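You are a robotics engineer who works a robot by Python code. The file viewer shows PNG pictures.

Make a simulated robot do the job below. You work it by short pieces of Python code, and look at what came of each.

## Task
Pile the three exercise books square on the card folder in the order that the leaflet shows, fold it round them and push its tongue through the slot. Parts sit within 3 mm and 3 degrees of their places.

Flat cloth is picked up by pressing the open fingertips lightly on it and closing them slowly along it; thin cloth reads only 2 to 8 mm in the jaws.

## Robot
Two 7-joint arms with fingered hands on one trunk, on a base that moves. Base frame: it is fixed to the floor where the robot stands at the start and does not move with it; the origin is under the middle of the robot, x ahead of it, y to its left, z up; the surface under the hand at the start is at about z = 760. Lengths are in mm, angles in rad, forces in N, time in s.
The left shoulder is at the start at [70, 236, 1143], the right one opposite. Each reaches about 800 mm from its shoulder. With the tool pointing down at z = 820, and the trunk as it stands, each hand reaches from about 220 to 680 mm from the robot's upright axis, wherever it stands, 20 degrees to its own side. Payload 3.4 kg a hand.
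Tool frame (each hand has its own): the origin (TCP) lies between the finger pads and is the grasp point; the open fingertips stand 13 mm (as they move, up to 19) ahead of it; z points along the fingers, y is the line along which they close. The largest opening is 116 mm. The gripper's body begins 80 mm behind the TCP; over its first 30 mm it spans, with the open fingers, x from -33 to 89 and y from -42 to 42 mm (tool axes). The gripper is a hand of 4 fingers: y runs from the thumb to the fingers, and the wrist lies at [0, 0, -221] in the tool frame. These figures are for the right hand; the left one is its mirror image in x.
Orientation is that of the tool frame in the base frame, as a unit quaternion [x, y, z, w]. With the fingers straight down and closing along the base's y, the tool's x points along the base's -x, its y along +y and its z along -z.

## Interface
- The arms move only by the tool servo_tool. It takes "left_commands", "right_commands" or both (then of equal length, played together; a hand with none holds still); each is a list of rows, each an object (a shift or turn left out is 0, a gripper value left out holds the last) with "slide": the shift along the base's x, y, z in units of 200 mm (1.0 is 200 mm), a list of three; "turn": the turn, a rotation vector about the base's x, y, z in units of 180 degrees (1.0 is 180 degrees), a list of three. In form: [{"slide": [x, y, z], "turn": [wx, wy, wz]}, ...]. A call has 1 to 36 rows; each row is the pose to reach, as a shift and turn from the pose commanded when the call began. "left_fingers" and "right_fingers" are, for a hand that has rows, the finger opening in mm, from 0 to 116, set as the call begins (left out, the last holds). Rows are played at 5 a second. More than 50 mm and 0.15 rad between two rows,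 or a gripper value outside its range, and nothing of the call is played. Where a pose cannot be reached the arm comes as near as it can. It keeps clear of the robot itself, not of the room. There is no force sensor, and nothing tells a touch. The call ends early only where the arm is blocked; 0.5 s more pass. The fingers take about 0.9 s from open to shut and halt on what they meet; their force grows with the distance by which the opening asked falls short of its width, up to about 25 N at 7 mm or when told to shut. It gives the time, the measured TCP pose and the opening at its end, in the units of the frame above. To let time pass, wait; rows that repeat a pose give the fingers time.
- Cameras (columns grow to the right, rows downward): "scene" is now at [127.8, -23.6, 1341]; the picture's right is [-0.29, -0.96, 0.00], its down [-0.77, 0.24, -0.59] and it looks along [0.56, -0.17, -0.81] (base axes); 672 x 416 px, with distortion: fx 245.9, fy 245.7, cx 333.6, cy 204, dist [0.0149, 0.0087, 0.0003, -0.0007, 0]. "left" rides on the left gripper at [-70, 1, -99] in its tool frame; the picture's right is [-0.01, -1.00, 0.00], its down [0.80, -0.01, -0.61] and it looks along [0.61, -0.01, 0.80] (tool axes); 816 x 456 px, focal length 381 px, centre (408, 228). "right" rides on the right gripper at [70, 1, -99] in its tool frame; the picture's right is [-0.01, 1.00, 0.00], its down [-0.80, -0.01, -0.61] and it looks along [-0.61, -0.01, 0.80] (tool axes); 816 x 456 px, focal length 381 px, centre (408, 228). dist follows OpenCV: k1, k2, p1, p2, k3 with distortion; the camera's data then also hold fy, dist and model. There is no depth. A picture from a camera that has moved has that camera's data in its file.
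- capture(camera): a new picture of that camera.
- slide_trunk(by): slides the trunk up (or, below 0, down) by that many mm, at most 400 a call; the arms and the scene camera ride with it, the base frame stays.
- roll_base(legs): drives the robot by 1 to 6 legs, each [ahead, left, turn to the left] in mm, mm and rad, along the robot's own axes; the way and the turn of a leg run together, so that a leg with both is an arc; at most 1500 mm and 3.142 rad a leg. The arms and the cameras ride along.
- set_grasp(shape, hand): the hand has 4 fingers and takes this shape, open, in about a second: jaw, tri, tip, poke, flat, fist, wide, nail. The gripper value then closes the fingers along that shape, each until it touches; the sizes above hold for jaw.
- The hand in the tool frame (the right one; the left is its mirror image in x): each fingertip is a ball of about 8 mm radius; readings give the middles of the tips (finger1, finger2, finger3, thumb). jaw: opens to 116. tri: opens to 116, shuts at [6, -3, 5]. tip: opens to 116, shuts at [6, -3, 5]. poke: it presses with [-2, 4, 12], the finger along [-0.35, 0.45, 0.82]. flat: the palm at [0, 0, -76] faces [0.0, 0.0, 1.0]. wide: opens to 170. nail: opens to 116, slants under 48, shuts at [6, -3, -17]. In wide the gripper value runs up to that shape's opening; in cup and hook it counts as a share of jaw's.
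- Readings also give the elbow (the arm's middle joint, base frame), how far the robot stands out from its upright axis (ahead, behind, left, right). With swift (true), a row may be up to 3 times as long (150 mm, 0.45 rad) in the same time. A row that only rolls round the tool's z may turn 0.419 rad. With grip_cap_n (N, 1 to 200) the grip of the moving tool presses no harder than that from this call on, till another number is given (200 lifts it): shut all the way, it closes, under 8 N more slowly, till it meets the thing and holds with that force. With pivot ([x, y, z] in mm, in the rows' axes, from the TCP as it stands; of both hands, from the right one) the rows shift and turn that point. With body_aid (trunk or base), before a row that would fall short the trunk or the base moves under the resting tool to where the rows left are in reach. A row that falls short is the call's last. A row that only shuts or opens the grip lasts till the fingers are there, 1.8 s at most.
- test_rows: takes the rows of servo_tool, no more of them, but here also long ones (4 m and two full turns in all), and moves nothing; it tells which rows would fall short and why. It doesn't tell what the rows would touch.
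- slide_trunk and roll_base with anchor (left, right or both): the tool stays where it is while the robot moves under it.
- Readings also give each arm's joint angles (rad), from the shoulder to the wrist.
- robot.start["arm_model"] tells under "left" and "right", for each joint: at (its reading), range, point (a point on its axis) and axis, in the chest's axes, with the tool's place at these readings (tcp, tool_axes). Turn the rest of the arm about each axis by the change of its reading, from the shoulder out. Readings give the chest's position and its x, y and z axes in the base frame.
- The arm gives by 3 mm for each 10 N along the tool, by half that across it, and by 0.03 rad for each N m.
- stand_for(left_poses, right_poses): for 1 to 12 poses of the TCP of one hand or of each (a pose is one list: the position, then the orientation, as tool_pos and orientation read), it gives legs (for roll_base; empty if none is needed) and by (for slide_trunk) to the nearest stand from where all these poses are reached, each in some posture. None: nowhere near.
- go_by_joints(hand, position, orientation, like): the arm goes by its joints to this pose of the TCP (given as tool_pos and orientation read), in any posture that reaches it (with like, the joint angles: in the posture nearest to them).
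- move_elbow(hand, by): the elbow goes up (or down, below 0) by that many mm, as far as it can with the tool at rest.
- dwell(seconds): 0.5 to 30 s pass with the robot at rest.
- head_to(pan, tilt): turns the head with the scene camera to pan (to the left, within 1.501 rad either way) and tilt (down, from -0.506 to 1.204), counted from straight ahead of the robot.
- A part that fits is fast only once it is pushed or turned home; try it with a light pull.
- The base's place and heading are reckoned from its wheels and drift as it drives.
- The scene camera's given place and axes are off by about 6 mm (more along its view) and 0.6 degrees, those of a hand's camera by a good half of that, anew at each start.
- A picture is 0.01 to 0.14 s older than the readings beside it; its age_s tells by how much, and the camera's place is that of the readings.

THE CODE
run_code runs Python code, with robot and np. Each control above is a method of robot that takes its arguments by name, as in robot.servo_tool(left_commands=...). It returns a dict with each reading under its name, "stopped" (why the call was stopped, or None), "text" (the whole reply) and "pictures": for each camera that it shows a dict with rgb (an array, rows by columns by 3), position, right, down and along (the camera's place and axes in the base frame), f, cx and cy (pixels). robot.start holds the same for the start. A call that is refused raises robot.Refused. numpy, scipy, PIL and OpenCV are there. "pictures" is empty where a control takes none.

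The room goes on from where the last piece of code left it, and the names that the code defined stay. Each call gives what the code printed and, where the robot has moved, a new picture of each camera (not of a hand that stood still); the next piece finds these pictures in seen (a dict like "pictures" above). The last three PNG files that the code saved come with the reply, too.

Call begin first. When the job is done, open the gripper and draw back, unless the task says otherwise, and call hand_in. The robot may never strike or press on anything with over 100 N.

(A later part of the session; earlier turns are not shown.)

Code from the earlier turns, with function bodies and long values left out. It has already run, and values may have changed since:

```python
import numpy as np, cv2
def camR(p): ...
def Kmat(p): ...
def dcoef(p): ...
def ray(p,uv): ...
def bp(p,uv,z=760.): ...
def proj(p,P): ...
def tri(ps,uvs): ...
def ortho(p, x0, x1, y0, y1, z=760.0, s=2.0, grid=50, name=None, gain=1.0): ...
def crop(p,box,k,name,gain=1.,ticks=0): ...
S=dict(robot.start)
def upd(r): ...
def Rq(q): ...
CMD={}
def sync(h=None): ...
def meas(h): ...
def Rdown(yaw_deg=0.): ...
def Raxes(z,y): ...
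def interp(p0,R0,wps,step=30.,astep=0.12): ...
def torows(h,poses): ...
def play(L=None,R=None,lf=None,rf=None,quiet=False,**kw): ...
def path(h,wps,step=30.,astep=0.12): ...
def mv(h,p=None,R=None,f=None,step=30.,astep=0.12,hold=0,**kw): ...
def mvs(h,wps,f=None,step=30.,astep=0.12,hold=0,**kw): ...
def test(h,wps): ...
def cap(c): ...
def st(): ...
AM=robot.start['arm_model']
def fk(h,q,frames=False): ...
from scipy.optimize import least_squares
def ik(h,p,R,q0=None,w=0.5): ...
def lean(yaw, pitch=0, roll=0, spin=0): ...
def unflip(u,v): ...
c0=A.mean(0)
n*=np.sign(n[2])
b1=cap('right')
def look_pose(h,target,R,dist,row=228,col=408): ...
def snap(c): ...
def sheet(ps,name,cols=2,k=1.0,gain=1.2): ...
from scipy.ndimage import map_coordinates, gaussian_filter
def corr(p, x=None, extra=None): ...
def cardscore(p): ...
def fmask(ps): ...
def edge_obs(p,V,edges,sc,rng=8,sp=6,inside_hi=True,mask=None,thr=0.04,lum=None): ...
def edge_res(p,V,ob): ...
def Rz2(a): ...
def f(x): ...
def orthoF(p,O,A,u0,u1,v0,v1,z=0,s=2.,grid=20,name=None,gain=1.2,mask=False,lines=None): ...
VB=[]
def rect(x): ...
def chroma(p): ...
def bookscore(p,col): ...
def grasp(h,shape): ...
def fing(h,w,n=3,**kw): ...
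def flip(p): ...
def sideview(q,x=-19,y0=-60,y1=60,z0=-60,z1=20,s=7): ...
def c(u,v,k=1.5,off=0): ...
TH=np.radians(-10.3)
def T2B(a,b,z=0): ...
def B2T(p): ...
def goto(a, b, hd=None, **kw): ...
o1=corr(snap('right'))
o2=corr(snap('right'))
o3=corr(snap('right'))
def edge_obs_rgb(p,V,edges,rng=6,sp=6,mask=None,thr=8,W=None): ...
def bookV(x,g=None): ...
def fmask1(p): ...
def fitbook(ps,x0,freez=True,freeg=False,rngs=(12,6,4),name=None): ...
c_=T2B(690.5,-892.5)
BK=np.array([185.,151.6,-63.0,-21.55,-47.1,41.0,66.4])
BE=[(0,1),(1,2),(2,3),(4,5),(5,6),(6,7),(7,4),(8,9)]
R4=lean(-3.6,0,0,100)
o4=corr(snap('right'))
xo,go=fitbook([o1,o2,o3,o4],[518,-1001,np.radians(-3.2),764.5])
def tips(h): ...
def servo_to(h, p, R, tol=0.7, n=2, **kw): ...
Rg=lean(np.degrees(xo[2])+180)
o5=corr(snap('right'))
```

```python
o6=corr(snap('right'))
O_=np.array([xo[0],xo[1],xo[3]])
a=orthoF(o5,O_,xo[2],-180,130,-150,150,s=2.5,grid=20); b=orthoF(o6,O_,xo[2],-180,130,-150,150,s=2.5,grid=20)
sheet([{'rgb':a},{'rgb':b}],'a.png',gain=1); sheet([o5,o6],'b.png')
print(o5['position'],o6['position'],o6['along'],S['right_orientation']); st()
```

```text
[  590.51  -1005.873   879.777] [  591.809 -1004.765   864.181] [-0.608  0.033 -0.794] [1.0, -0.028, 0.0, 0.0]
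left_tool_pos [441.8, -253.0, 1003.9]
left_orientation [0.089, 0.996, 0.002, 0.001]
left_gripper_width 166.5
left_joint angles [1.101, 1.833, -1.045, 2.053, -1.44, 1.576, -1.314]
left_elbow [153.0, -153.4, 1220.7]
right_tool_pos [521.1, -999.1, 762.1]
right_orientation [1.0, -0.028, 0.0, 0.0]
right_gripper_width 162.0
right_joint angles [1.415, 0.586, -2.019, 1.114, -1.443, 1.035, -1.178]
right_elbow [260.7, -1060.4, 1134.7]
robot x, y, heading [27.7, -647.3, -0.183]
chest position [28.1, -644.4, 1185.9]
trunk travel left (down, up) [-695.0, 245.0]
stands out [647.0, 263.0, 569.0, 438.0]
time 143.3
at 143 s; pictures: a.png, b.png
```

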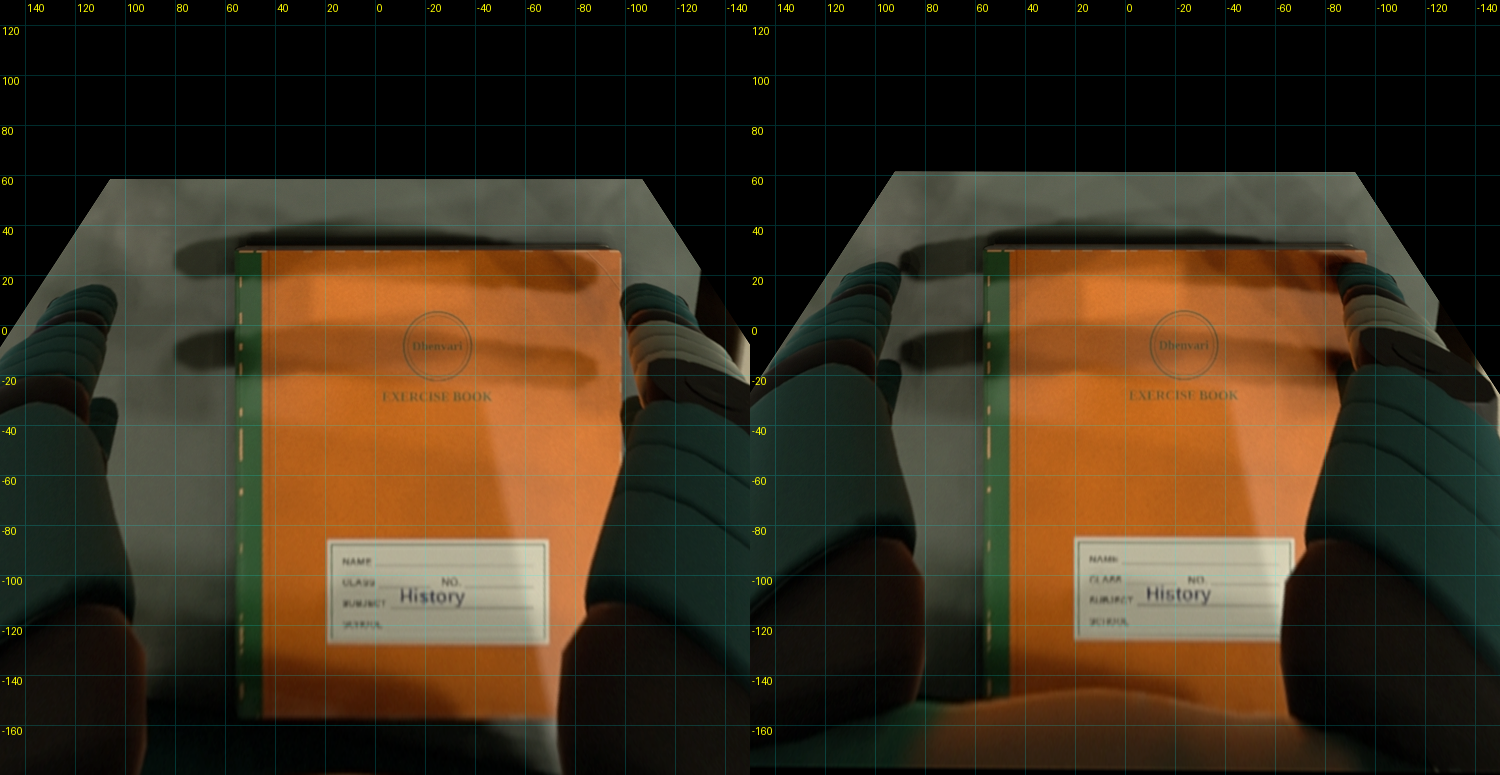

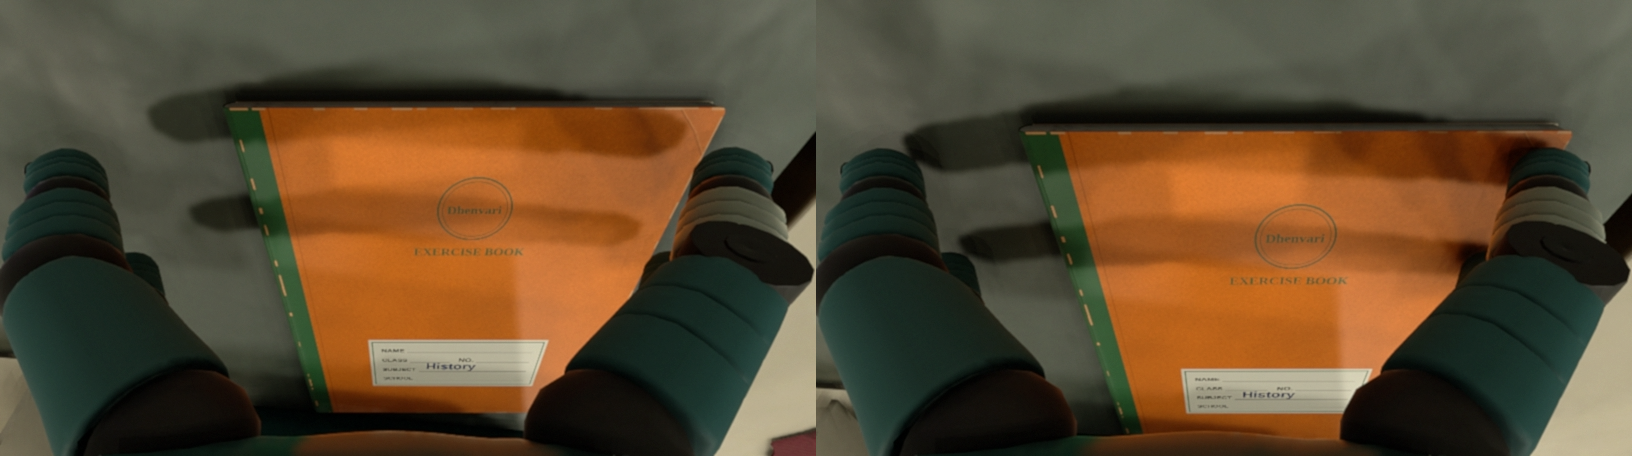

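```python
mv('right',CMD['right'][0]+[0,0,50],None,step=15,hold=1)
o7=corr(snap('right'))
c_=O_+Rz2(xo[2])@[-62,-21,0]
xo2,_=fitbook([o5,o6,o7],[c_[0],c_[1],xo[2],765.5])
print(B2T([*xo2[:2],0]))
for a,b,c in [((326,274),(271,335),(246,393))]:
    X,e=tri([o1,o2,o3],[a,b,c]); print(B2T(X),e)
X,e=tri([o1,o2],[(546,286),(542,372)]); print(B2T(X),e)
print(B2T(bp(o3,(297,335),785)),B2T(bp(o3,(500,358),785)))
```

```text
right at [ 519.2 -999.5  811.9] err [-0.6 -0.4 -0.4] rot err [ 0.1 -0.   0. ] w 162.0 t 144.6
book [  455.882 -1018.19 ] -3.18 765.3  [1.24, 0.33, 0.41] [276, 233, 261]
[ 630.59 -920.27    0.  ]
[ 565.298 -816.558  868.124] [array([-0. ,  0.7]), array([ 0.5, -1.3]), array([-0.4,  0.6])]
[ 552.664 -997.078  863.922] [array([-0.4,  0.1]), array([ 0.4, -0.1])]
[ 530.46 -822.34  785.  ] [ 525.08  -986.575  785.   ]
at 145 s; pictures: scene, right
```

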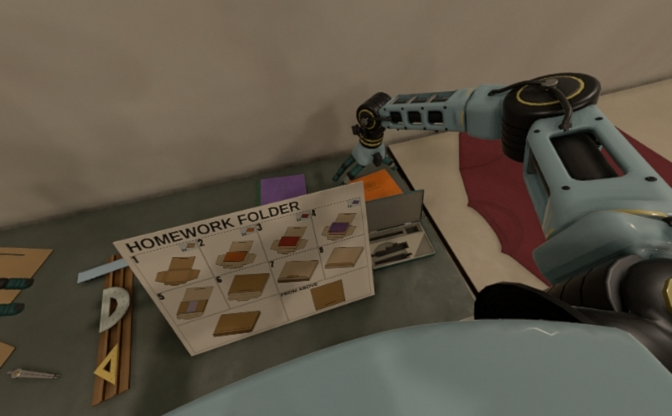

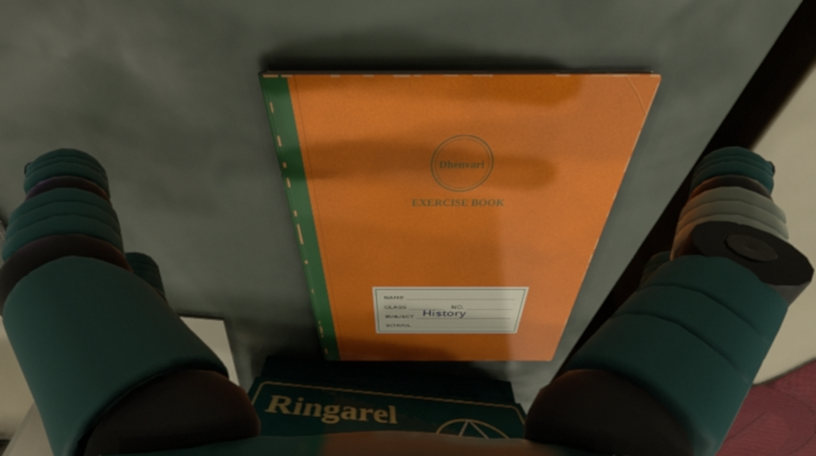

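```python
Rg=lean(np.degrees(xo2[2])+180)
mv('right',(xo2[0],xo2[1],800),Rg,f=159,step=20)
servo_to('right',(xo2[0],xo2[1],776),Rg,step=12)
o8=corr(snap('right')); x8,_=fitbook([o8],xo2,freez=False)
def inhand(h,x):
    p,R=meas(h); d=R.inv().apply(np.array([x[0],x[1],x[3]])-p); return d
print(inhand('right',x8))
if np.linalg.norm(inhand('right',x8)[:2])<2.5:
  for i in range(5):
    mv('right',CMD['right'][0]-[0,0,3],None,quiet=True,hold=1); t=tips('right'); print(CMD['right'][0][2].round(1),S['right_tool_pos'],S['right_gripper_width'],(t[:,2]-8).round(1))
```

```text
right at [  455.2 -1019.    801.3] err [-0.7 -0.8  1.3] rot err [ 0.1 -0.  -0. ] w 160.2 t 146.0
right at [  456.2 -1017.8   775.5] err [ 0.3  0.4 -0.5] [ 0.11 -0.   -0.03] w 160.2
book [  455.261 -1017.496] -3.22 765.44  [0.15] [262]
[-0.954 -0.231 10.059]
773.9 [455.8, -1016.9, 774.4] 160.2 [773.4 773.9 775.9 776. ]
770.9 [455.5, -1016.2, 769.6] 160.2 [768.6 769.1 771.1 771.2]
767.9 [455.2, -1017.6, 768.2] 160.2 [767.4 767.9 769.5 769.6]
764.9 [456.0, -1017.0, 763.5] 160.2 [762.5 763.  765.  765.1]
761.9 [456.9, -1018.6, 762.6] 160.2 [761.6 762.1 764.1 764.2]
at 151 s; pictures: scene, right
```

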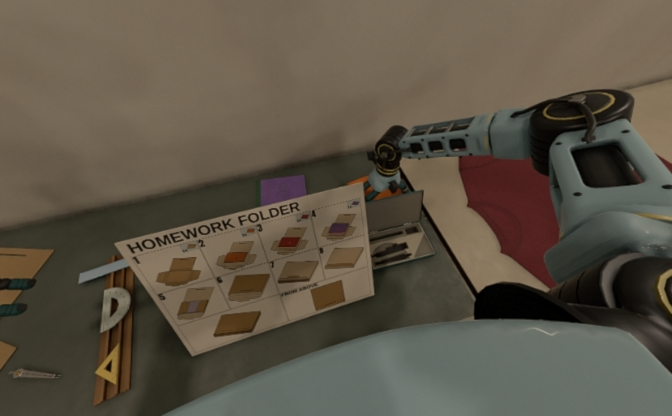

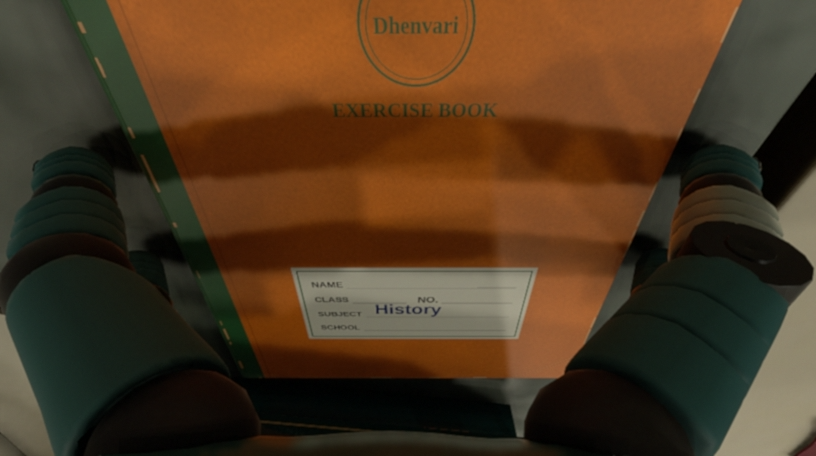

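```python
mv('right',CMD['right'][0]-[0,0,0.6],None,quiet=True,hold=1)
fing('right',152,n=2,grip_cap_n=12); print(tips('right')[:,2]-8)
fing('right',135,n=4); print(tips('right')[:,2]-8)
g1=corr(snap('right')); x9,_=fitbook([g1],x8); print(inhand('right',x9))
mv('right',CMD['right'][0]+[0,0,10],None,step=4,hold=2)
g2=corr(snap('right')); x10,_=fitbook([g2],x9+[0,0,0,10]); print(inhand('right',x10),S['right_fingertips'])
sheet([g1,g2],'a.png')
```

```text
152 -> 150.2 [[19.1, 82.5, -6.0], [-19.3, 84.1, -6.5], [-18.6, -84.0, -6.5], [18.0, -83.2, -5.8]] [456.5, -1017.3, 761.1]
[758.934 759.433 759.769 759.065]
135 -> 146.2 [[19.3, 81.3, -4.9], [-18.9, 83.1, -5.1], [-18.4, -79.1, -4.1], [19.0, -79.5, -3.4]] [456.4, -1015.3, 762.1]
[758.639 758.912 758.551 757.773]
book [  456.631 -1016.606] -3.32 765.01  [0.09] [268]
[ 0.295  1.28  -2.92 ]
right at [  456.2 -1016.9   773.8] err [-0.  -0.4  2.5] rot err [ 0.2 -0.1  0.1] w 118.5 t 155.7
book [  454.725 -1014.176] -3.48 772.97  [0.2] [103]
[-1.622 -2.637  0.84 ] [[18.9, 68.4, 1.8], [-19.0, 67.6, 2.3], [-18.3, -66.9, 2.7], [18.6, -69.4, 1.4]]
at 156 s; pictures: scene, right, a.png
```

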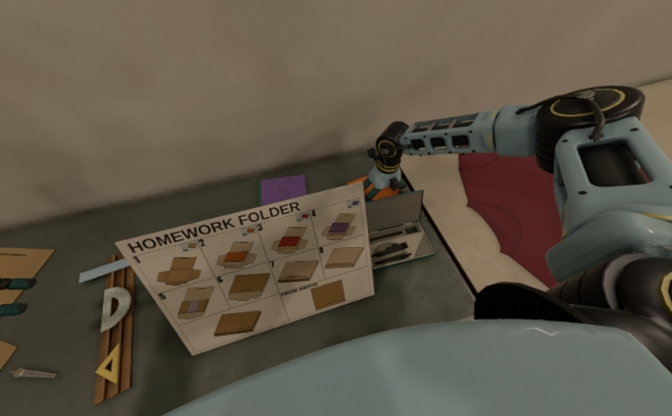

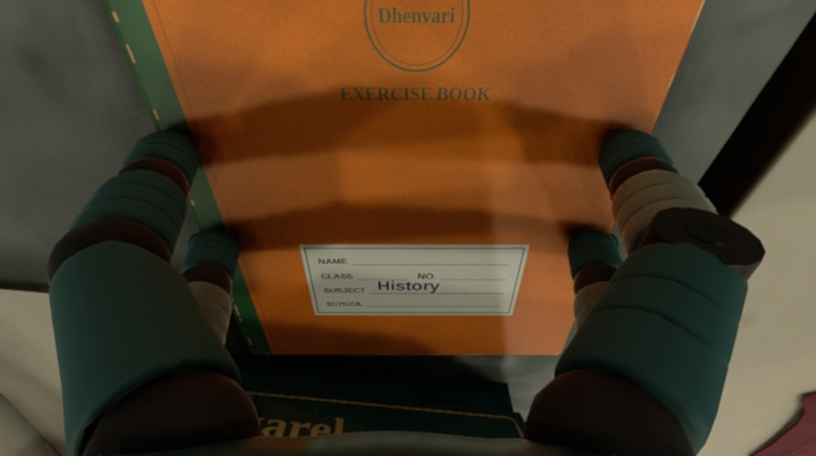

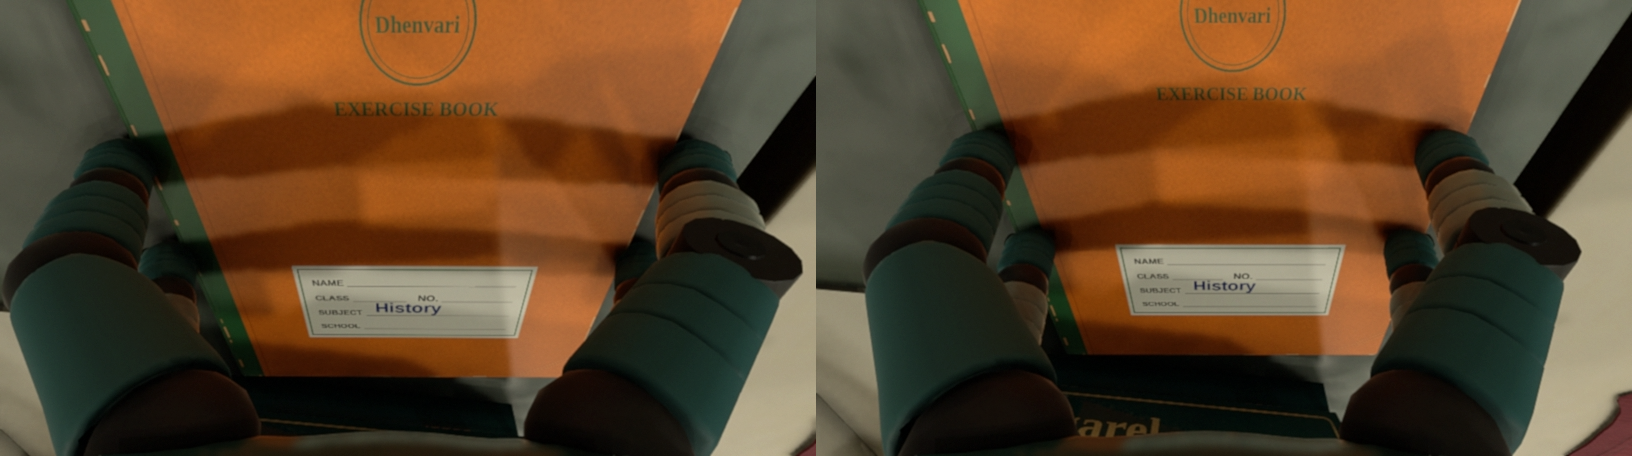

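```python
mv('right',CMD['right'][0]+[0,0,12],None,step=12,hold=0,quiet=True)
fing('right',160,n=4)
q=corr(snap('right')); x11,_=fitbook([q],x9,freez=False); print(inhand('right',x11))
Rg=lean(np.degrees(x11[2])+180)
servo_to('right',(x11[0],x11[1],772),Rg,step=12)
servo_to('right',(x11[0],x11[1],761),Rg,step=4)
fing('right',154,n=2,grip_cap_n=3); print(tips('right')[:,2]-8)
fing('right',0,n=6); print(tips('right')[:,2]-8)
g1=corr(snap('right')); x9,_=fitbook([g1],x11); print(inhand('right',x9))
```

```text
160 -> 160.3 [[19.3, 88.6, -9.0], [-19.4, 89.3, -9.2], [-19.5, -87.8, -8.7], [18.4, -89.2, -8.1]] [456.9, -1016.6, 783.2]
book [  456.513 -1016.5  ] -3.24 764.86  [0.14] [252]
[-0.39  -0.005 18.338]
right at [  458.6 -1014.5   773.5] err [2.1 2.  1.5] [0.35 0.22 0.03] w 160.3
right at [  457.1 -1017.    759.9] err [ 0.6 -0.5 -1.1] [0.35 0.1  0.03] w 160.3
154 -> 153.8 [[19.7, 84.2, -6.1], [-19.1, 83.3, -5.8], [-18.0, -83.1, -5.1], [19.3, -82.5, -6.1]] [455.7, -1017.9, 760.1]
[757.657 757.447 757.732 758.648]
0 -> 147.6 [[19.2, 83.2, -6.3], [-19.0, 81.2, -5.1], [-19.2, -81.4, -4.9], [18.9, -81.3, -5.0]] [455.8, -1017.8, 760.6]
[758.364 757.259 758.025 758.042]
book [  456.331 -1016.012] -3.36 765.21  [0.08] [274]
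[ 0.42  -1.842 -4.605]
at 165 s; pictures: scene, right
```

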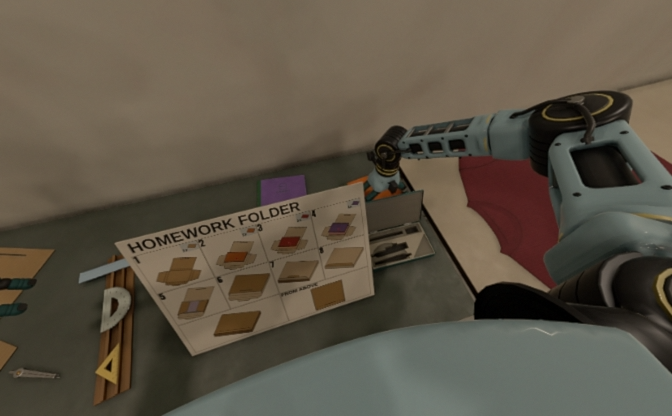

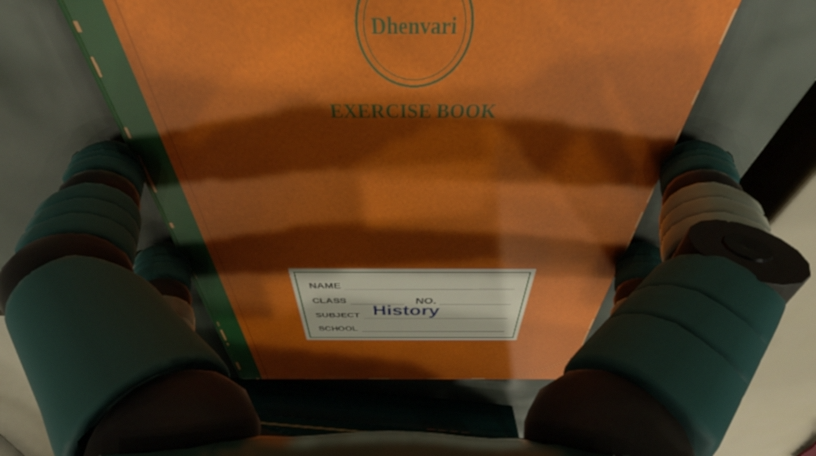

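```python
xx=x9.copy()
for i in range(4):
    mv('right',CMD['right'][0]+[0,0,2],None,quiet=True,hold=1)
    q=corr(snap('right')); xx,_=fitbook([q],xx+[0,0,0,1],rngs=(10,6,4,4)); print(S['right_tool_pos'],S['right_gripper_width'],inhand('right',xx),tips('right')[:,2])
    if S['right_gripper_width']<142: break
```

```text
book [  456.365 -1015.998] -3.36 765.25  [0.09] [274]
[455.9, -1017.0, 762.2] 146.7 [ 0.401 -1.044 -3.041] [767.77  766.859 767.625 767.642]
book [  455.84  -1016.514] -3.36 765.08  [0.09] [272]
[455.0, -1017.3, 763.0] 146.3 [ 0.786 -0.844 -2.082] [767.838 767.701 768.459 768.399]
code18:56: RuntimeWarning: invalid value encountered in divide
  t=b-a;t/=np.linalg.norm(t,axis=1,keepdims=True)
book [  457.43  -1016.079] -3.31 765.06  [0.14] [271]
[456.7, -1016.6, 764.6] 145.4 [ 0.698 -0.564 -0.461] [768.944 769.9   769.652 769.391]
book [  454.92  -1015.545] -3.34 764.95  [0.08] [266]
[457.5, -1016.3, 767.0] 143.1 [-2.614 -0.597  2.055] [771.196 768.876 770.607 769.728]
at 169 s; pictures: scene, right
```

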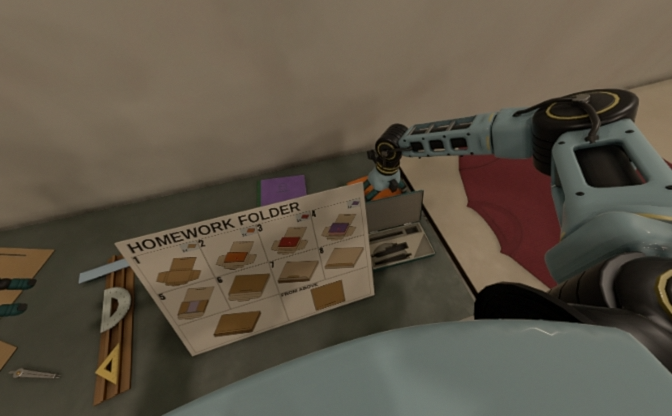

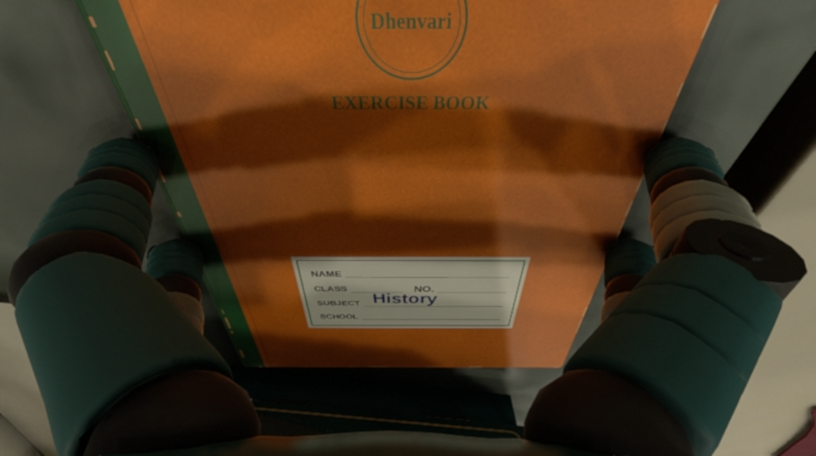

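```python
def try_wide(cap,xx):
    fing('right',160,n=3)
    mv('right',(xx[0],xx[1],772),None,quiet=True,hold=1)
    q=corr(snap('right')); xx,_=fitbook([q],xx,freez=False)
    Rg=lean(np.degrees(xx[2])+180)
    servo_to('right',(xx[0],xx[1],760.3),Rg,step=5,n=1)
    fing('right',153,n=2,grip_cap_n=cap)
    fing('right',0,n=6)
    for i in range(3):
        mv('right',CMD['right'][0]+[0,0,2.5],None,quiet=True,hold=1)
        q=corr(snap('right')); xx,_=fitbook([q],xx+[0,0,0,.5],rngs=(10,6,4,4)); print(S['right_tool_pos'],S['right_gripper_width'],inhand('right',xx),tips('right')[:,2])
        if S['right_gripper_width']<140: break
    return xx
xx[3]=765.1
xx=try_wide(7,xx)
if xx[3]<767:
    xx[3]=765.1; xx=try_wide(22,xx)
```

```text
160 -> 158.7 [[18.7, 86.2, -8.7], [-19.3, 89.5, -8.9], [-18.8, -89.2, -8.8], [19.0, -87.0, -9.2]] [455.9, -1016.8, 766.1]
book [  455.885 -1014.755] -3.25 765.1  [0.14] [268]
right at [  456.9 -1016.    760.2] err [ 1.  -1.2 -0.1] [0.24 0.22 0.04] w 158.9
153 -> 151.9 [[19.6, 83.4, -5.4], [-19.0, 85.0, -6.9], [-18.9, -84.0, -5.7], [18.8, -83.3, -6.1]] [458.0, -1015.6, 760.0]
0 -> 147.2 [[18.8, 80.9, -5.9], [-19.5, 82.0, -4.2], [-18.6, -80.2, -5.2], [19.0, -80.9, -4.9]] [457.9, -1015.8, 761.3]
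book [  456.464 -1013.392] -3.36 765.04  [0.12] [270]
[457.7, -1016.2, 763.3] 146.9 [-1.395 -2.738 -1.736] [769.004 767.482 767.594 767.217]
book [  455.491 -1012.821] -3.16 764.84  [0.11] [266]
[457.4, -1015.9, 765.9] 145.3 [-2.084 -2.955  1.086] [769.765 768.765 769.938 770.32 ]
book [  456.177 -1014.56 ] -3.19 765.61  [0.12] [258]
[456.9, -1015.2, 770.6] 141.9 [-0.768 -0.567  4.992] [772.373 772.398 772.72  773.089]
160 -> 160.2 [[19.0, 87.1, -9.3], [-19.5, 88.2, -8.6], [-18.0, -88.0, -9.1], [18.8, -89.0, -9.5]] [457.1, -1015.6, 767.2]
book [  457.117 -1015.809] -3.06 764.67  [0.15] [267]
right at [  457.5 -1016.3   760.6] err [ 0.4 -0.5  0.3] [ 0.34 -0.01 -0.27] w 160.1
153 -> 152.3 [[19.0, 81.5, -5.3], [-19.8, 82.6, -4.7], [-18.8, -83.0, -4.4], [18.6, -83.9, -6.5]] [455.6, -1016.2, 762.5]
0 -> 148.6 [[19.3, 81.5, -3.7], [-18.9, 81.2, -4.4], [-19.2, -82.1, -5.7], [18.7, -81.8, -4.4]] [456.7, -1014.8, 761.7]
book [  456.586 -1014.842] -3.07 765.46  [0.16] [273]
[456.5, -1017.0, 763.0] 146.2 [-0.044 -2.154 -2.463] [767.126 767.604 768.568 767.195]
book [  456.495 -1013.204] -2.75 765.3  [0.11] [268]
[456.7, -1014.9, 765.1] 145.4 [-0.301 -1.683 -0.187] [767.252 768.815 769.548 770.797]
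book [  457.625 -1012.781] -2.73 765.53  [0.06] [258]
[456.8, -1016.2, 769.5] 141.5 [ 0.641 -3.436  3.992] [769.803 770.99  772.389 772.015]
at 187 s; pictures: scene
```

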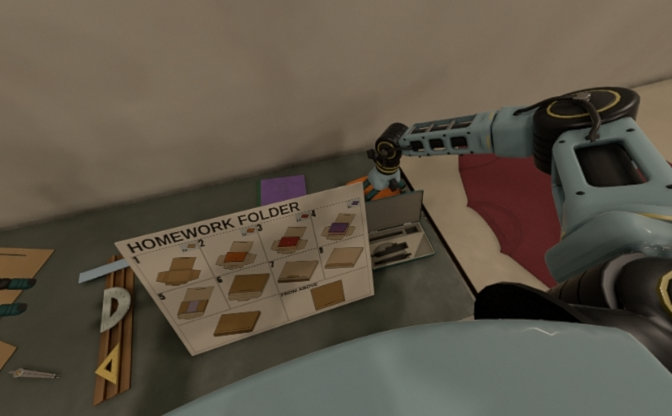

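```python
fing('right',162,n=3)
mv('right',T2B(690,-900,900),lean(-3.2,0,0,180),step=25)
def onplane(p,uv,c0,n):
    d=ray(p,uv)[0]; o=np.array(p['position']); return o+d*((c0-o)@n)/(d@n)
b1['cam']='right'; b1c=corr(b1)
for nm,p,uv in [('TL',b1c,(790,20)),('TR',b1c,(19,156))]:
    print(nm,B2T(onplane(p,uv,c0,n)))
xp_old,_=fitbook([b1c],[588,-746,np.radians(-18.5),766],freez=False)
c_=T2B(680+33,-850+216); xp,_=fitbook([o1,o2,o3],[c_[0],c_[1],np.radians(-18.5),766])
print('odometry shift',B2T([*(xp-xp_old)[:2],0]),B2T([*xp[:2],0]))
sn=snap('scene')
for uv in [(113,241),(363,183),(191,356),(374,296)]:
    print(B2T(onplane(sn,uv,c0+np.r_[(xp-xp_old)[:2],0],n)))
print(B2T(bp(o4,[(88,0),(130,255)],760).T).T)
m=AM['right']; pt=np.array(m['point']); print(np.linalg.norm(pt[3]-pt[1]),np.linalg.norm(pt[5]-pt[3]),np.linalg.norm(pt[5]-m['tcp']))
mv('left',T2B(500,-200,1010),lean(-10,-35),step=40); cc=corr(snap('left'))
crop(cc,(0,0,816,456),1.6,'a.png',1.5)
```

```text
162 -> 160.7 [[19.4, 90.2, -10.1], [-18.7, 89.5, -9.1], [-18.9, -89.4, -9.8], [18.5, -89.1, -10.2]] [456.8, -1016.3, 766.7]
right at [  518.4 -1008.2   900.9] err [0.4 0.7 0.9] rot err [0.2 0.1 0.1] w 160.7 t 190.0
TL [ 524.808 -360.537 1021.162]
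TR [ 524.581 -802.436 1011.158]
book [ 591.558 -741.611] -18.75 766.0  [0.26] [99]
book [ 588.717 -750.3  ] -19.87 766.09  [0.56, 0.98, 0.73] [118, 91, 53]
odometry shift [-1.242 -9.057  0.   ] [ 713.385 -632.945    0.   ]
[ 522.858 -369.042 1019.995]
[ 520.945 -791.938 1007.603]
[ 366.446 -365.358  759.933]
[ 362.794 -788.614  744.641]
[[ 835.861 -939.06   760.   ]
 [ 838.781 -785.491  760.   ]]
274.915132359061 304.83452888411443 221.40401983703907
left at [ 456.6 -285.6 1009.8] err [ 0.4  0.6 -0.2] rot err [0.  0.  0.1] w 166.5 t 192.7
at 193 s; pictures: scene, right, left, a.png
```

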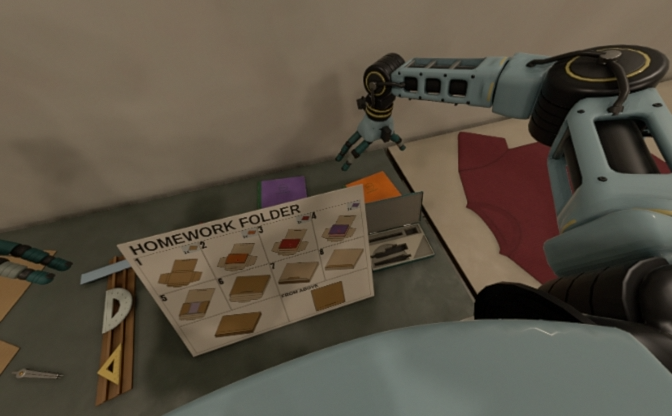

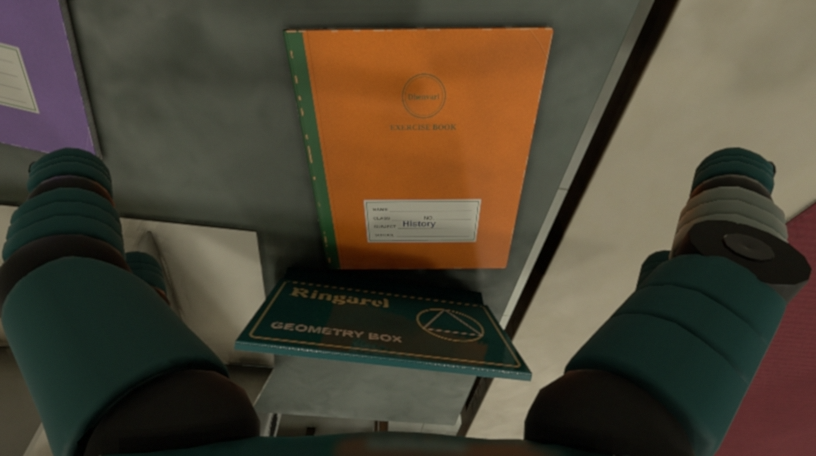

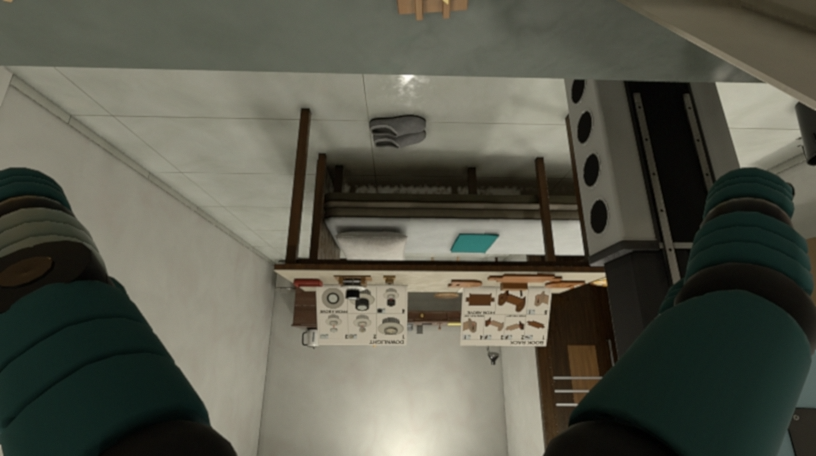

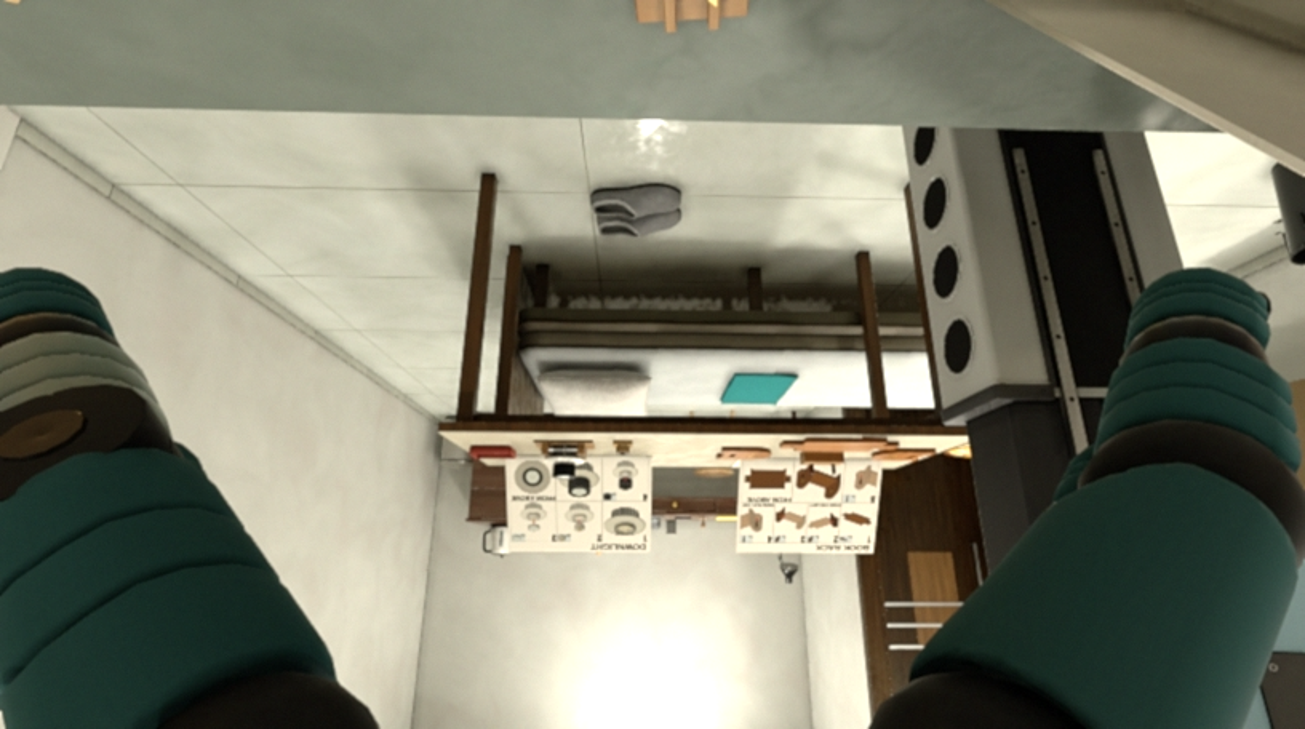

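```python
LEAF=np.array([T2B(523,b,1020) for b in np.linspace(-803,-363,45)])
def segdist(Pts,a,b):
    d=b-a; t=np.clip((Pts-a)@d/(d@d),0,1); return np.linalg.norm(Pts-(a+t[:,None]*d),axis=1).min()
def clear(h,q=None):
    q=S[h+'_joint angles'] if q is None else q
    tcp,R,pts=fk(h,q,True)
    return [round(segdist(LEAF,a,b)) for a,b in ((pts[1],pts[3]),(pts[3],pts[5]),(pts[5],tcp))]
mv('left',T2B(480,-190,1010),lean(-10,0),step=40)
upd(robot.slide_trunk(by=85)); sync()
mv('right',T2B(630,-900,1000),lean(-3.2,0,0,180),step=25)
goto(225,-655); st(); print(clear('right'),clear('left'))
for tgt in [(713,-633,762),(720,-520,762),(713,-633,900)]:
    q,e=ik('right',T2B(*tgt),lean(-19.9+180)); print(tgt,q,round(e,1),clear('right',q))
```

```text
left at [ 438.3 -273.  1010.8] err [ 0.  -0.2  0.8] rot err [-0.4 -0.1  0. ] w 166.5 t 194.5
right at [ 459.4 -998.5 1000.9] err [ 0.5 -0.4  0.9] rot err [ 0.1 -0.1 -0. ] w 160.7 t 197.7
base [103.4, -682.2, -0.188] [ 223.713 -652.718    0.   ] None []
left_tool_pos [515.7, -310.1, 1094.4]
left_orientation [0.087, 0.996, -0.005, 0.001]
left_gripper_width 166.5
left_joint angles [2.131, 1.796, -1.922, 2.1, -1.567, 1.796, -1.234]
left_elbow [238.8, -190.6, 1249.1]
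right_tool_pos [534.8, -1035.8, 1002.1]
right_orientation [1.0, -0.028, 0.002, -0.001]
right_gripper_width 160.7
right_joint angles [1.754, 0.963, -1.957, 1.717, -1.501, 1.319, -0.972]
right_elbow [265.1, -1166.0, 1296.0]
robot x, y, heading [103.4, -682.2, -0.188]
chest position [105.2, -682.2, 1274.9]
trunk travel left (down, up) [-782.0, 158.0]
stands out [584.0, 263.0, 571.0, 517.0]
time 199.6
[350, 301, 222] [342, 329, 171]
(713, -633, 762) [ 1.08  -0.226 -1.986  0.502 -1.559  1.016 -0.583] 0.0 [123, 91, 194]
(720, -520, 762) [ 0.953 -0.381 -1.572  0.424 -2.05   1.068 -0.498] 51.0 [120, 75, 157]
(713, -633, 900) [ 1.443  0.042 -1.92   1.142 -1.538  1.196 -0.292] 0.0 [227, 194, 190]
at 200 s; pictures: scene, right, left
```

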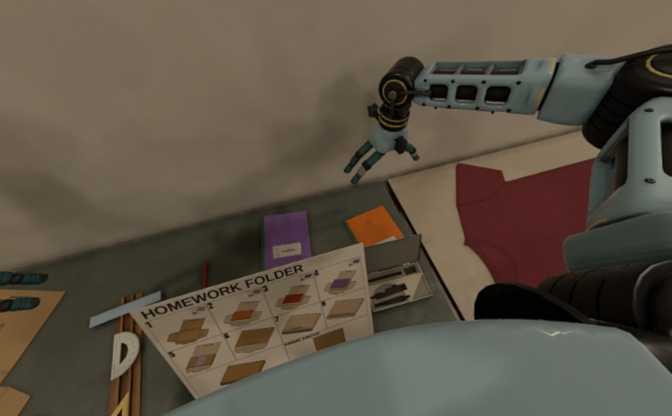

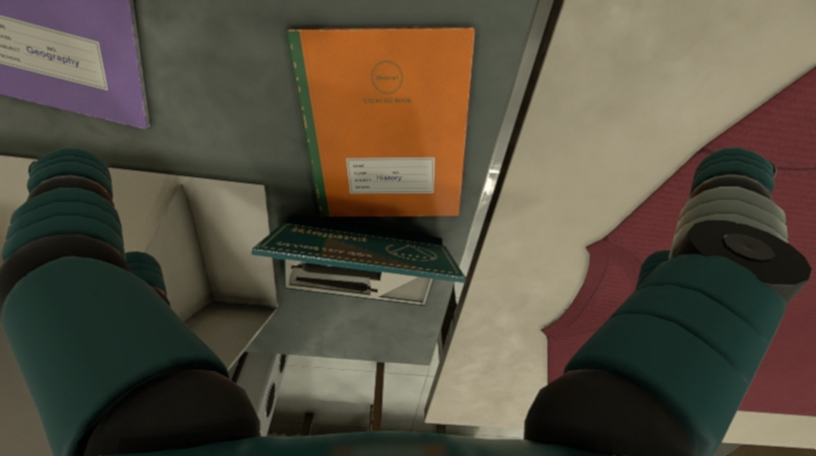

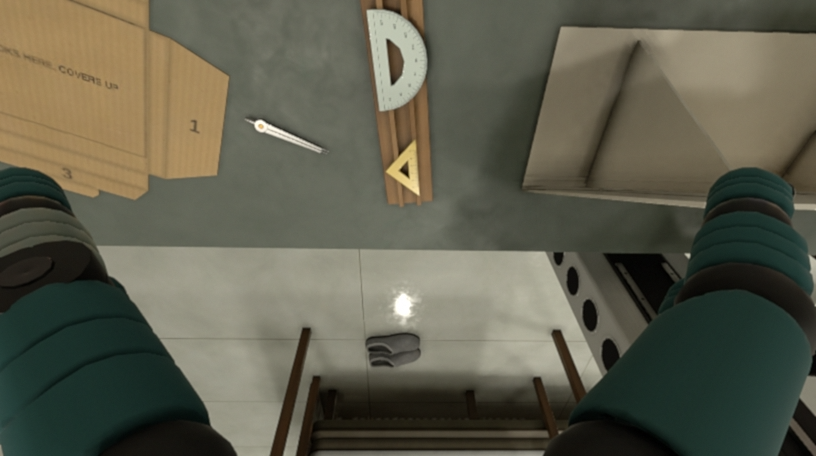

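```python
def gmv(h,p,R=None,seg=50,minc=80,**kw):
    p0,R0=CMD[h]; R=R0 if R is None else R
    ws=interp(p0,R0,[(p,R)],seg,0.5)
    for w in ws:
        r=mv(h,w[0],w[1],quiet=True,**kw)
        c=clear(h)
        if np.linalg.norm(meas(h)[0]-w[0])>8: print('short!',meas(h)[0],w[0]); return False
        if min(c)<minc: print('close!',c,meas(h)[0]); return False
    print(h,meas(h)[0],B2T(meas(h)[0]),'clear',c,'elbow',S[h+'_elbow']); return True
def elbow(h,by):
    r=upd(robot.move_elbow(hand=h,by=by)); print('elbow',S[h+'_elbow'],S[h+'_joint angles'],r['stopped'],clear(h))
Rp=lean(-19.9)
gmv('left',T2B(690,-300,1090),lean(-15),seg=100) and gmv('left',T2B(700,-620,1060),Rp,seg=100) and gmv('left',T2B(712,-630,930),lean(-19.9,10),seg=50)
q=corr(snap('left')); xp2,_=fitbook([q],xp,freez=False,rngs=(16,8,4))
```

```text
left [ 624.8 -420.5 1088.9] [ 689.918 -302.008 1088.9  ] clear [328, 320, 190] elbow [371.4, -243.0, 1317.6]
left [ 580.4 -737.1 1060.3] [ 702.842 -621.445 1060.3  ] clear [300, 308, 181] elbow [486.6, -452.6, 1334.3]
left [ 589.9 -747.9  930.6] [ 714.12  -630.372  930.6  ] clear [264, 201, 171] elbow [490.4, -467.0, 1283.4]
book [ 590.571 -751.962] -19.2 766.09  [0.8] [157]
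at 210 s; pictures: scene, left
```

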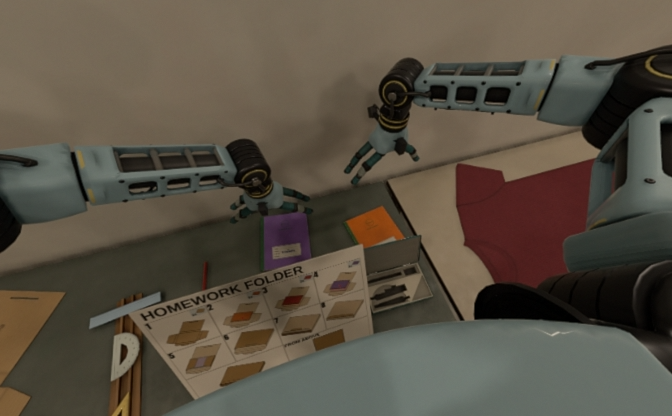

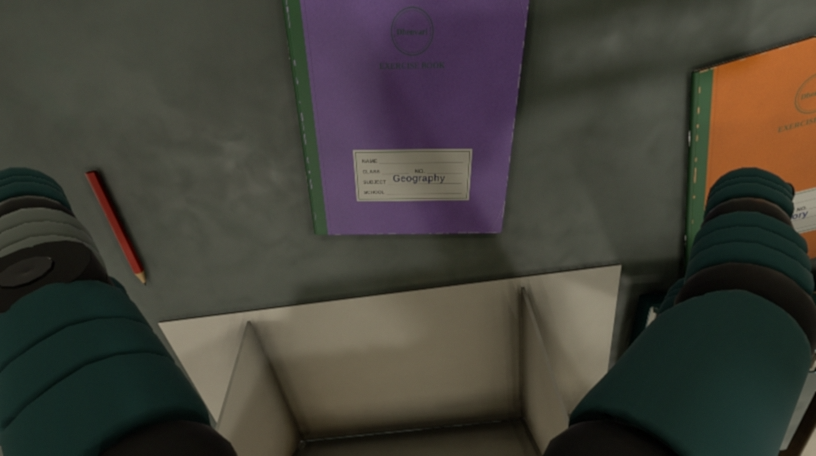

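```python
print(B2T(bp(q,(92,172),764)),B2T(bp(q,(143,284),764)),B2T(bp(q,(161,322),762)),B2T(bp(q,(620,266),762)))
xp3,_=fitbook([q],xp2,freez=True,rngs=(6,4)); 
Rp=lean(np.degrees(xp2[2]))
gmv('left',(xp2[0],xp2[1],810),Rp,f=162,step=25)
q2=corr(snap('left')); xp3,_=fitbook([q,q2],xp3,rngs=(12,6,4))
Rp=lean(np.degrees(xp3[2]))
gmv('left',(xp3[0],xp3[1],778),Rp,step=15,hold=1)
q3=corr(snap('left')); xp4,_=fitbook([q3],xp3,rngs=(16,8,4)); print(inhand('left',xp4))
```

```text
[ 714.511 -394.526  764.   ] [ 612.481 -382.831  764.   ] [ 568.095 -376.628  762.   ] [ 560.639 -794.673  762.   ]
book [ 589.244 -751.583] -19.22 762.87  [0.07] [157]
left [ 592.9 -754.4  811.9] [ 718.234 -636.231  811.9  ] clear [178, 147, 193] elbow [472.9, -520.7, 1195.2]
book [ 586.765 -751.055] -19.17 764.91  [1.1, 0.16] [158, 225]
left [ 587.6 -751.5  778.2] [ 712.501 -634.325  778.2  ] clear [155, 124, 190] elbow [462.9, -530.2, 1172.4]
book [ 587.677 -750.395] -19.13 764.77  [0.17] [262]
[ 0.23   1.052 13.434]
at 214 s; pictures: scene, left
```

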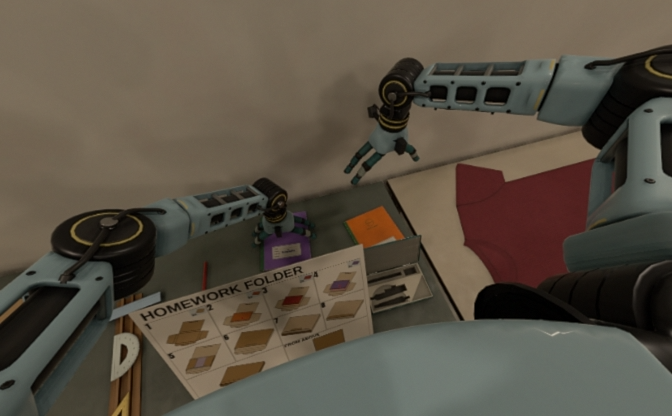

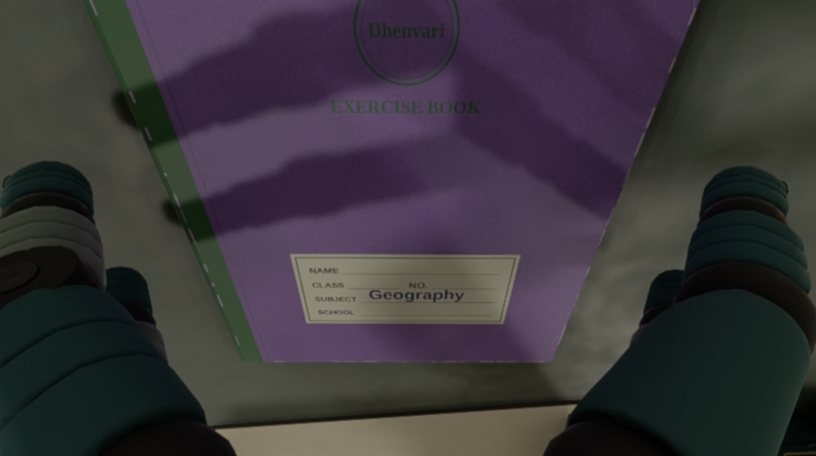

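```python
servo_to('left',(xp4[0],xp4[1],762),lean(np.degrees(xp4[2])),step=6,n=1); print(clear('left'))
fing('left',153,n=2,grip_cap_n=2)
fing('left',0,n=5)
gmv('left',T2B(715,-525,762.3),lean(-10.3),seg=40,step=8)
print(S['left_gripper_width'])
fing('left',162,n=3)
gmv('left',T2B(715,-525,850),None,step=20)
q=corr(snap('left')); c_=T2B(715,-525); xp5,_=fitbook([q],[c_[0],c_[1],TH,764.8],rngs=(16,8,4)); print(B2T([*xp5[:2],0]))
```

```text
left at [ 589.  -750.9  762.3] err [ 1.3 -0.5  0.3] [ 0.11 -0.02  0.02] w 161.8
[143, 112, 192]
153 -> 152.3 [[-19.0, 85.6, -7.6], [19.0, 84.4, -6.7], [19.1, -85.1, -6.8], [-19.3, -82.4, -6.6]] [589.0, -750.7, 762.3]
0 -> 145.4 [[-19.4, 82.5, -4.7], [19.4, 82.0, -5.1], [19.3, -81.0, -4.7], [-18.6, -80.2, -4.3]] [588.6, -751.0, 762.8]
left [ 610.3 -644.   763.6] [ 715.614 -524.499  763.6  ] clear [166, 125, 193] elbow [474.4, -451.5, 1182.8]
144.3
162 -> 160.0 [[-18.6, 90.0, -10.5], [18.6, 89.4, -9.7], [18.9, -90.3, -10.2], [-18.9, -88.0, -9.0]] [609.4, -643.9, 762.6]
left [ 612.1 -644.8  851.2] [ 717.528 -524.964  851.2  ] clear [225, 175, 191] elbow [487.2, -419.4, 1239.4]
book [ 610.409 -643.866] -10.21 765.28  [0.1] [189]
[ 715.697 -524.348    0.   ]
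at 227 s; pictures: scene, left
```

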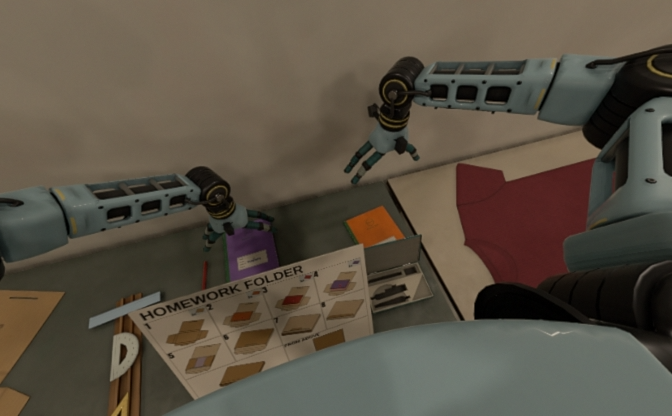

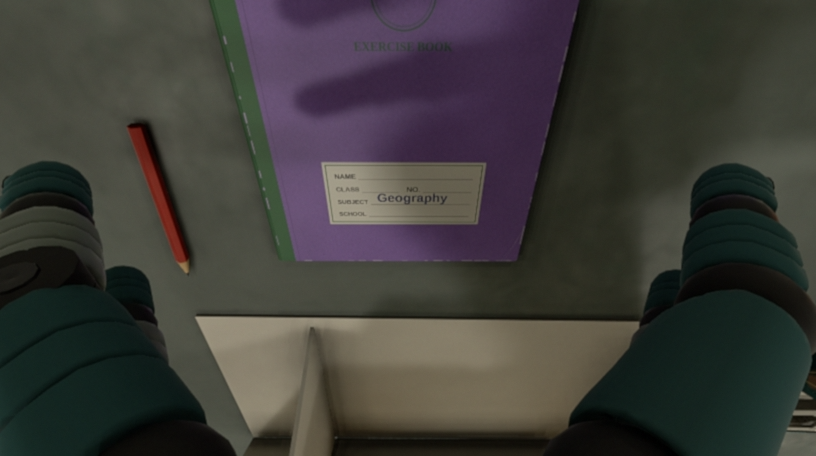

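```python
def cage(h,x,flip,zt=762.,pre=True):
    # bring the wide hand over the book x, look, go down, hold by the edges
    R=lean(np.degrees(x[2])+flip)
    if pre:
        if not gmv(h,(x[0],x[1],x[3]+45),R,f=162,step=25,hold=1): return None
        q=corr(snap(h)); x,_=fitbook([q],x,freez=False,rngs=(16,8,4)); R=lean(np.degrees(x[2])+flip)
    if not gmv(h,(x[0],x[1],x[3]+13),R,f=162,step=15,hold=1): return None
    q=corr(snap(h)); x2,_=fitbook([q],x,rngs=(16,8,4)); d=inhand(h,x2); print(d)
    res=np.median(np.abs(edge_res(q,bookV(x2),edge_obs_rgb(q,bookV(x2),BE,4,mask=fmask1(q)))))
    if np.linalg.norm(d[:2])>6 or res>0.45 or abs(x2[3]-x[3])>3: print('book not where expected',res); return None
    servo_to(h,(x2[0],x2[1],zt),lean(np.degrees(x2[2])+flip),step=6,n=1)
    fing(h,153,n=2,grip_cap_n=2); fing(h,0,n=5)
    return x2
q=corr(snap('right')); xo3,_=fitbook([q],[456,-1015,np.radians(-3),765.1],freez=False,rngs=(16,8,4))
res=cage('right',xo3,180); print(clear('right'))
```

```text
book [  456.273 -1013.129] -2.76 765.1  [0.58] [151]
right [  458.4 -1015.    810.3] [ 632.497 -916.68   810.3  ] clear [327, 155, 155] elbow [273.5, -1156.9, 1228.0]
book [  457.695 -1013.186] -2.88 764.07  [0.26] [221]
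right [  459.8 -1015.3   777. ] [ 633.928 -916.725  777.   ] clear [315, 157, 158] elbow [282.0, -1143.8, 1213.1]
book [  456.564 -1013.854] -2.79 764.99  [0.14] [260]
[-3.276 -1.242 12.018]
right at [  455.9 -1012.7   761.4] err [-0.7  1.2 -0.6] [0.23 0.11 0.04] w 160.7
153 -> 151.9 [[19.6, 84.7, -7.1], [-19.6, 82.8, -6.0], [-19.2, -83.4, -6.0], [18.8, -85.3, -7.1]] [455.8, -1012.6, 761.7]
0 -> 145.6 [[19.4, 82.7, -5.1], [-18.3, 81.9, -4.9], [-18.8, -79.6, -3.9], [18.7, -81.6, -5.4]] [457.6, -1013.5, 763.3]
[310, 156, 157]
at 238 s; pictures: scene, right
```

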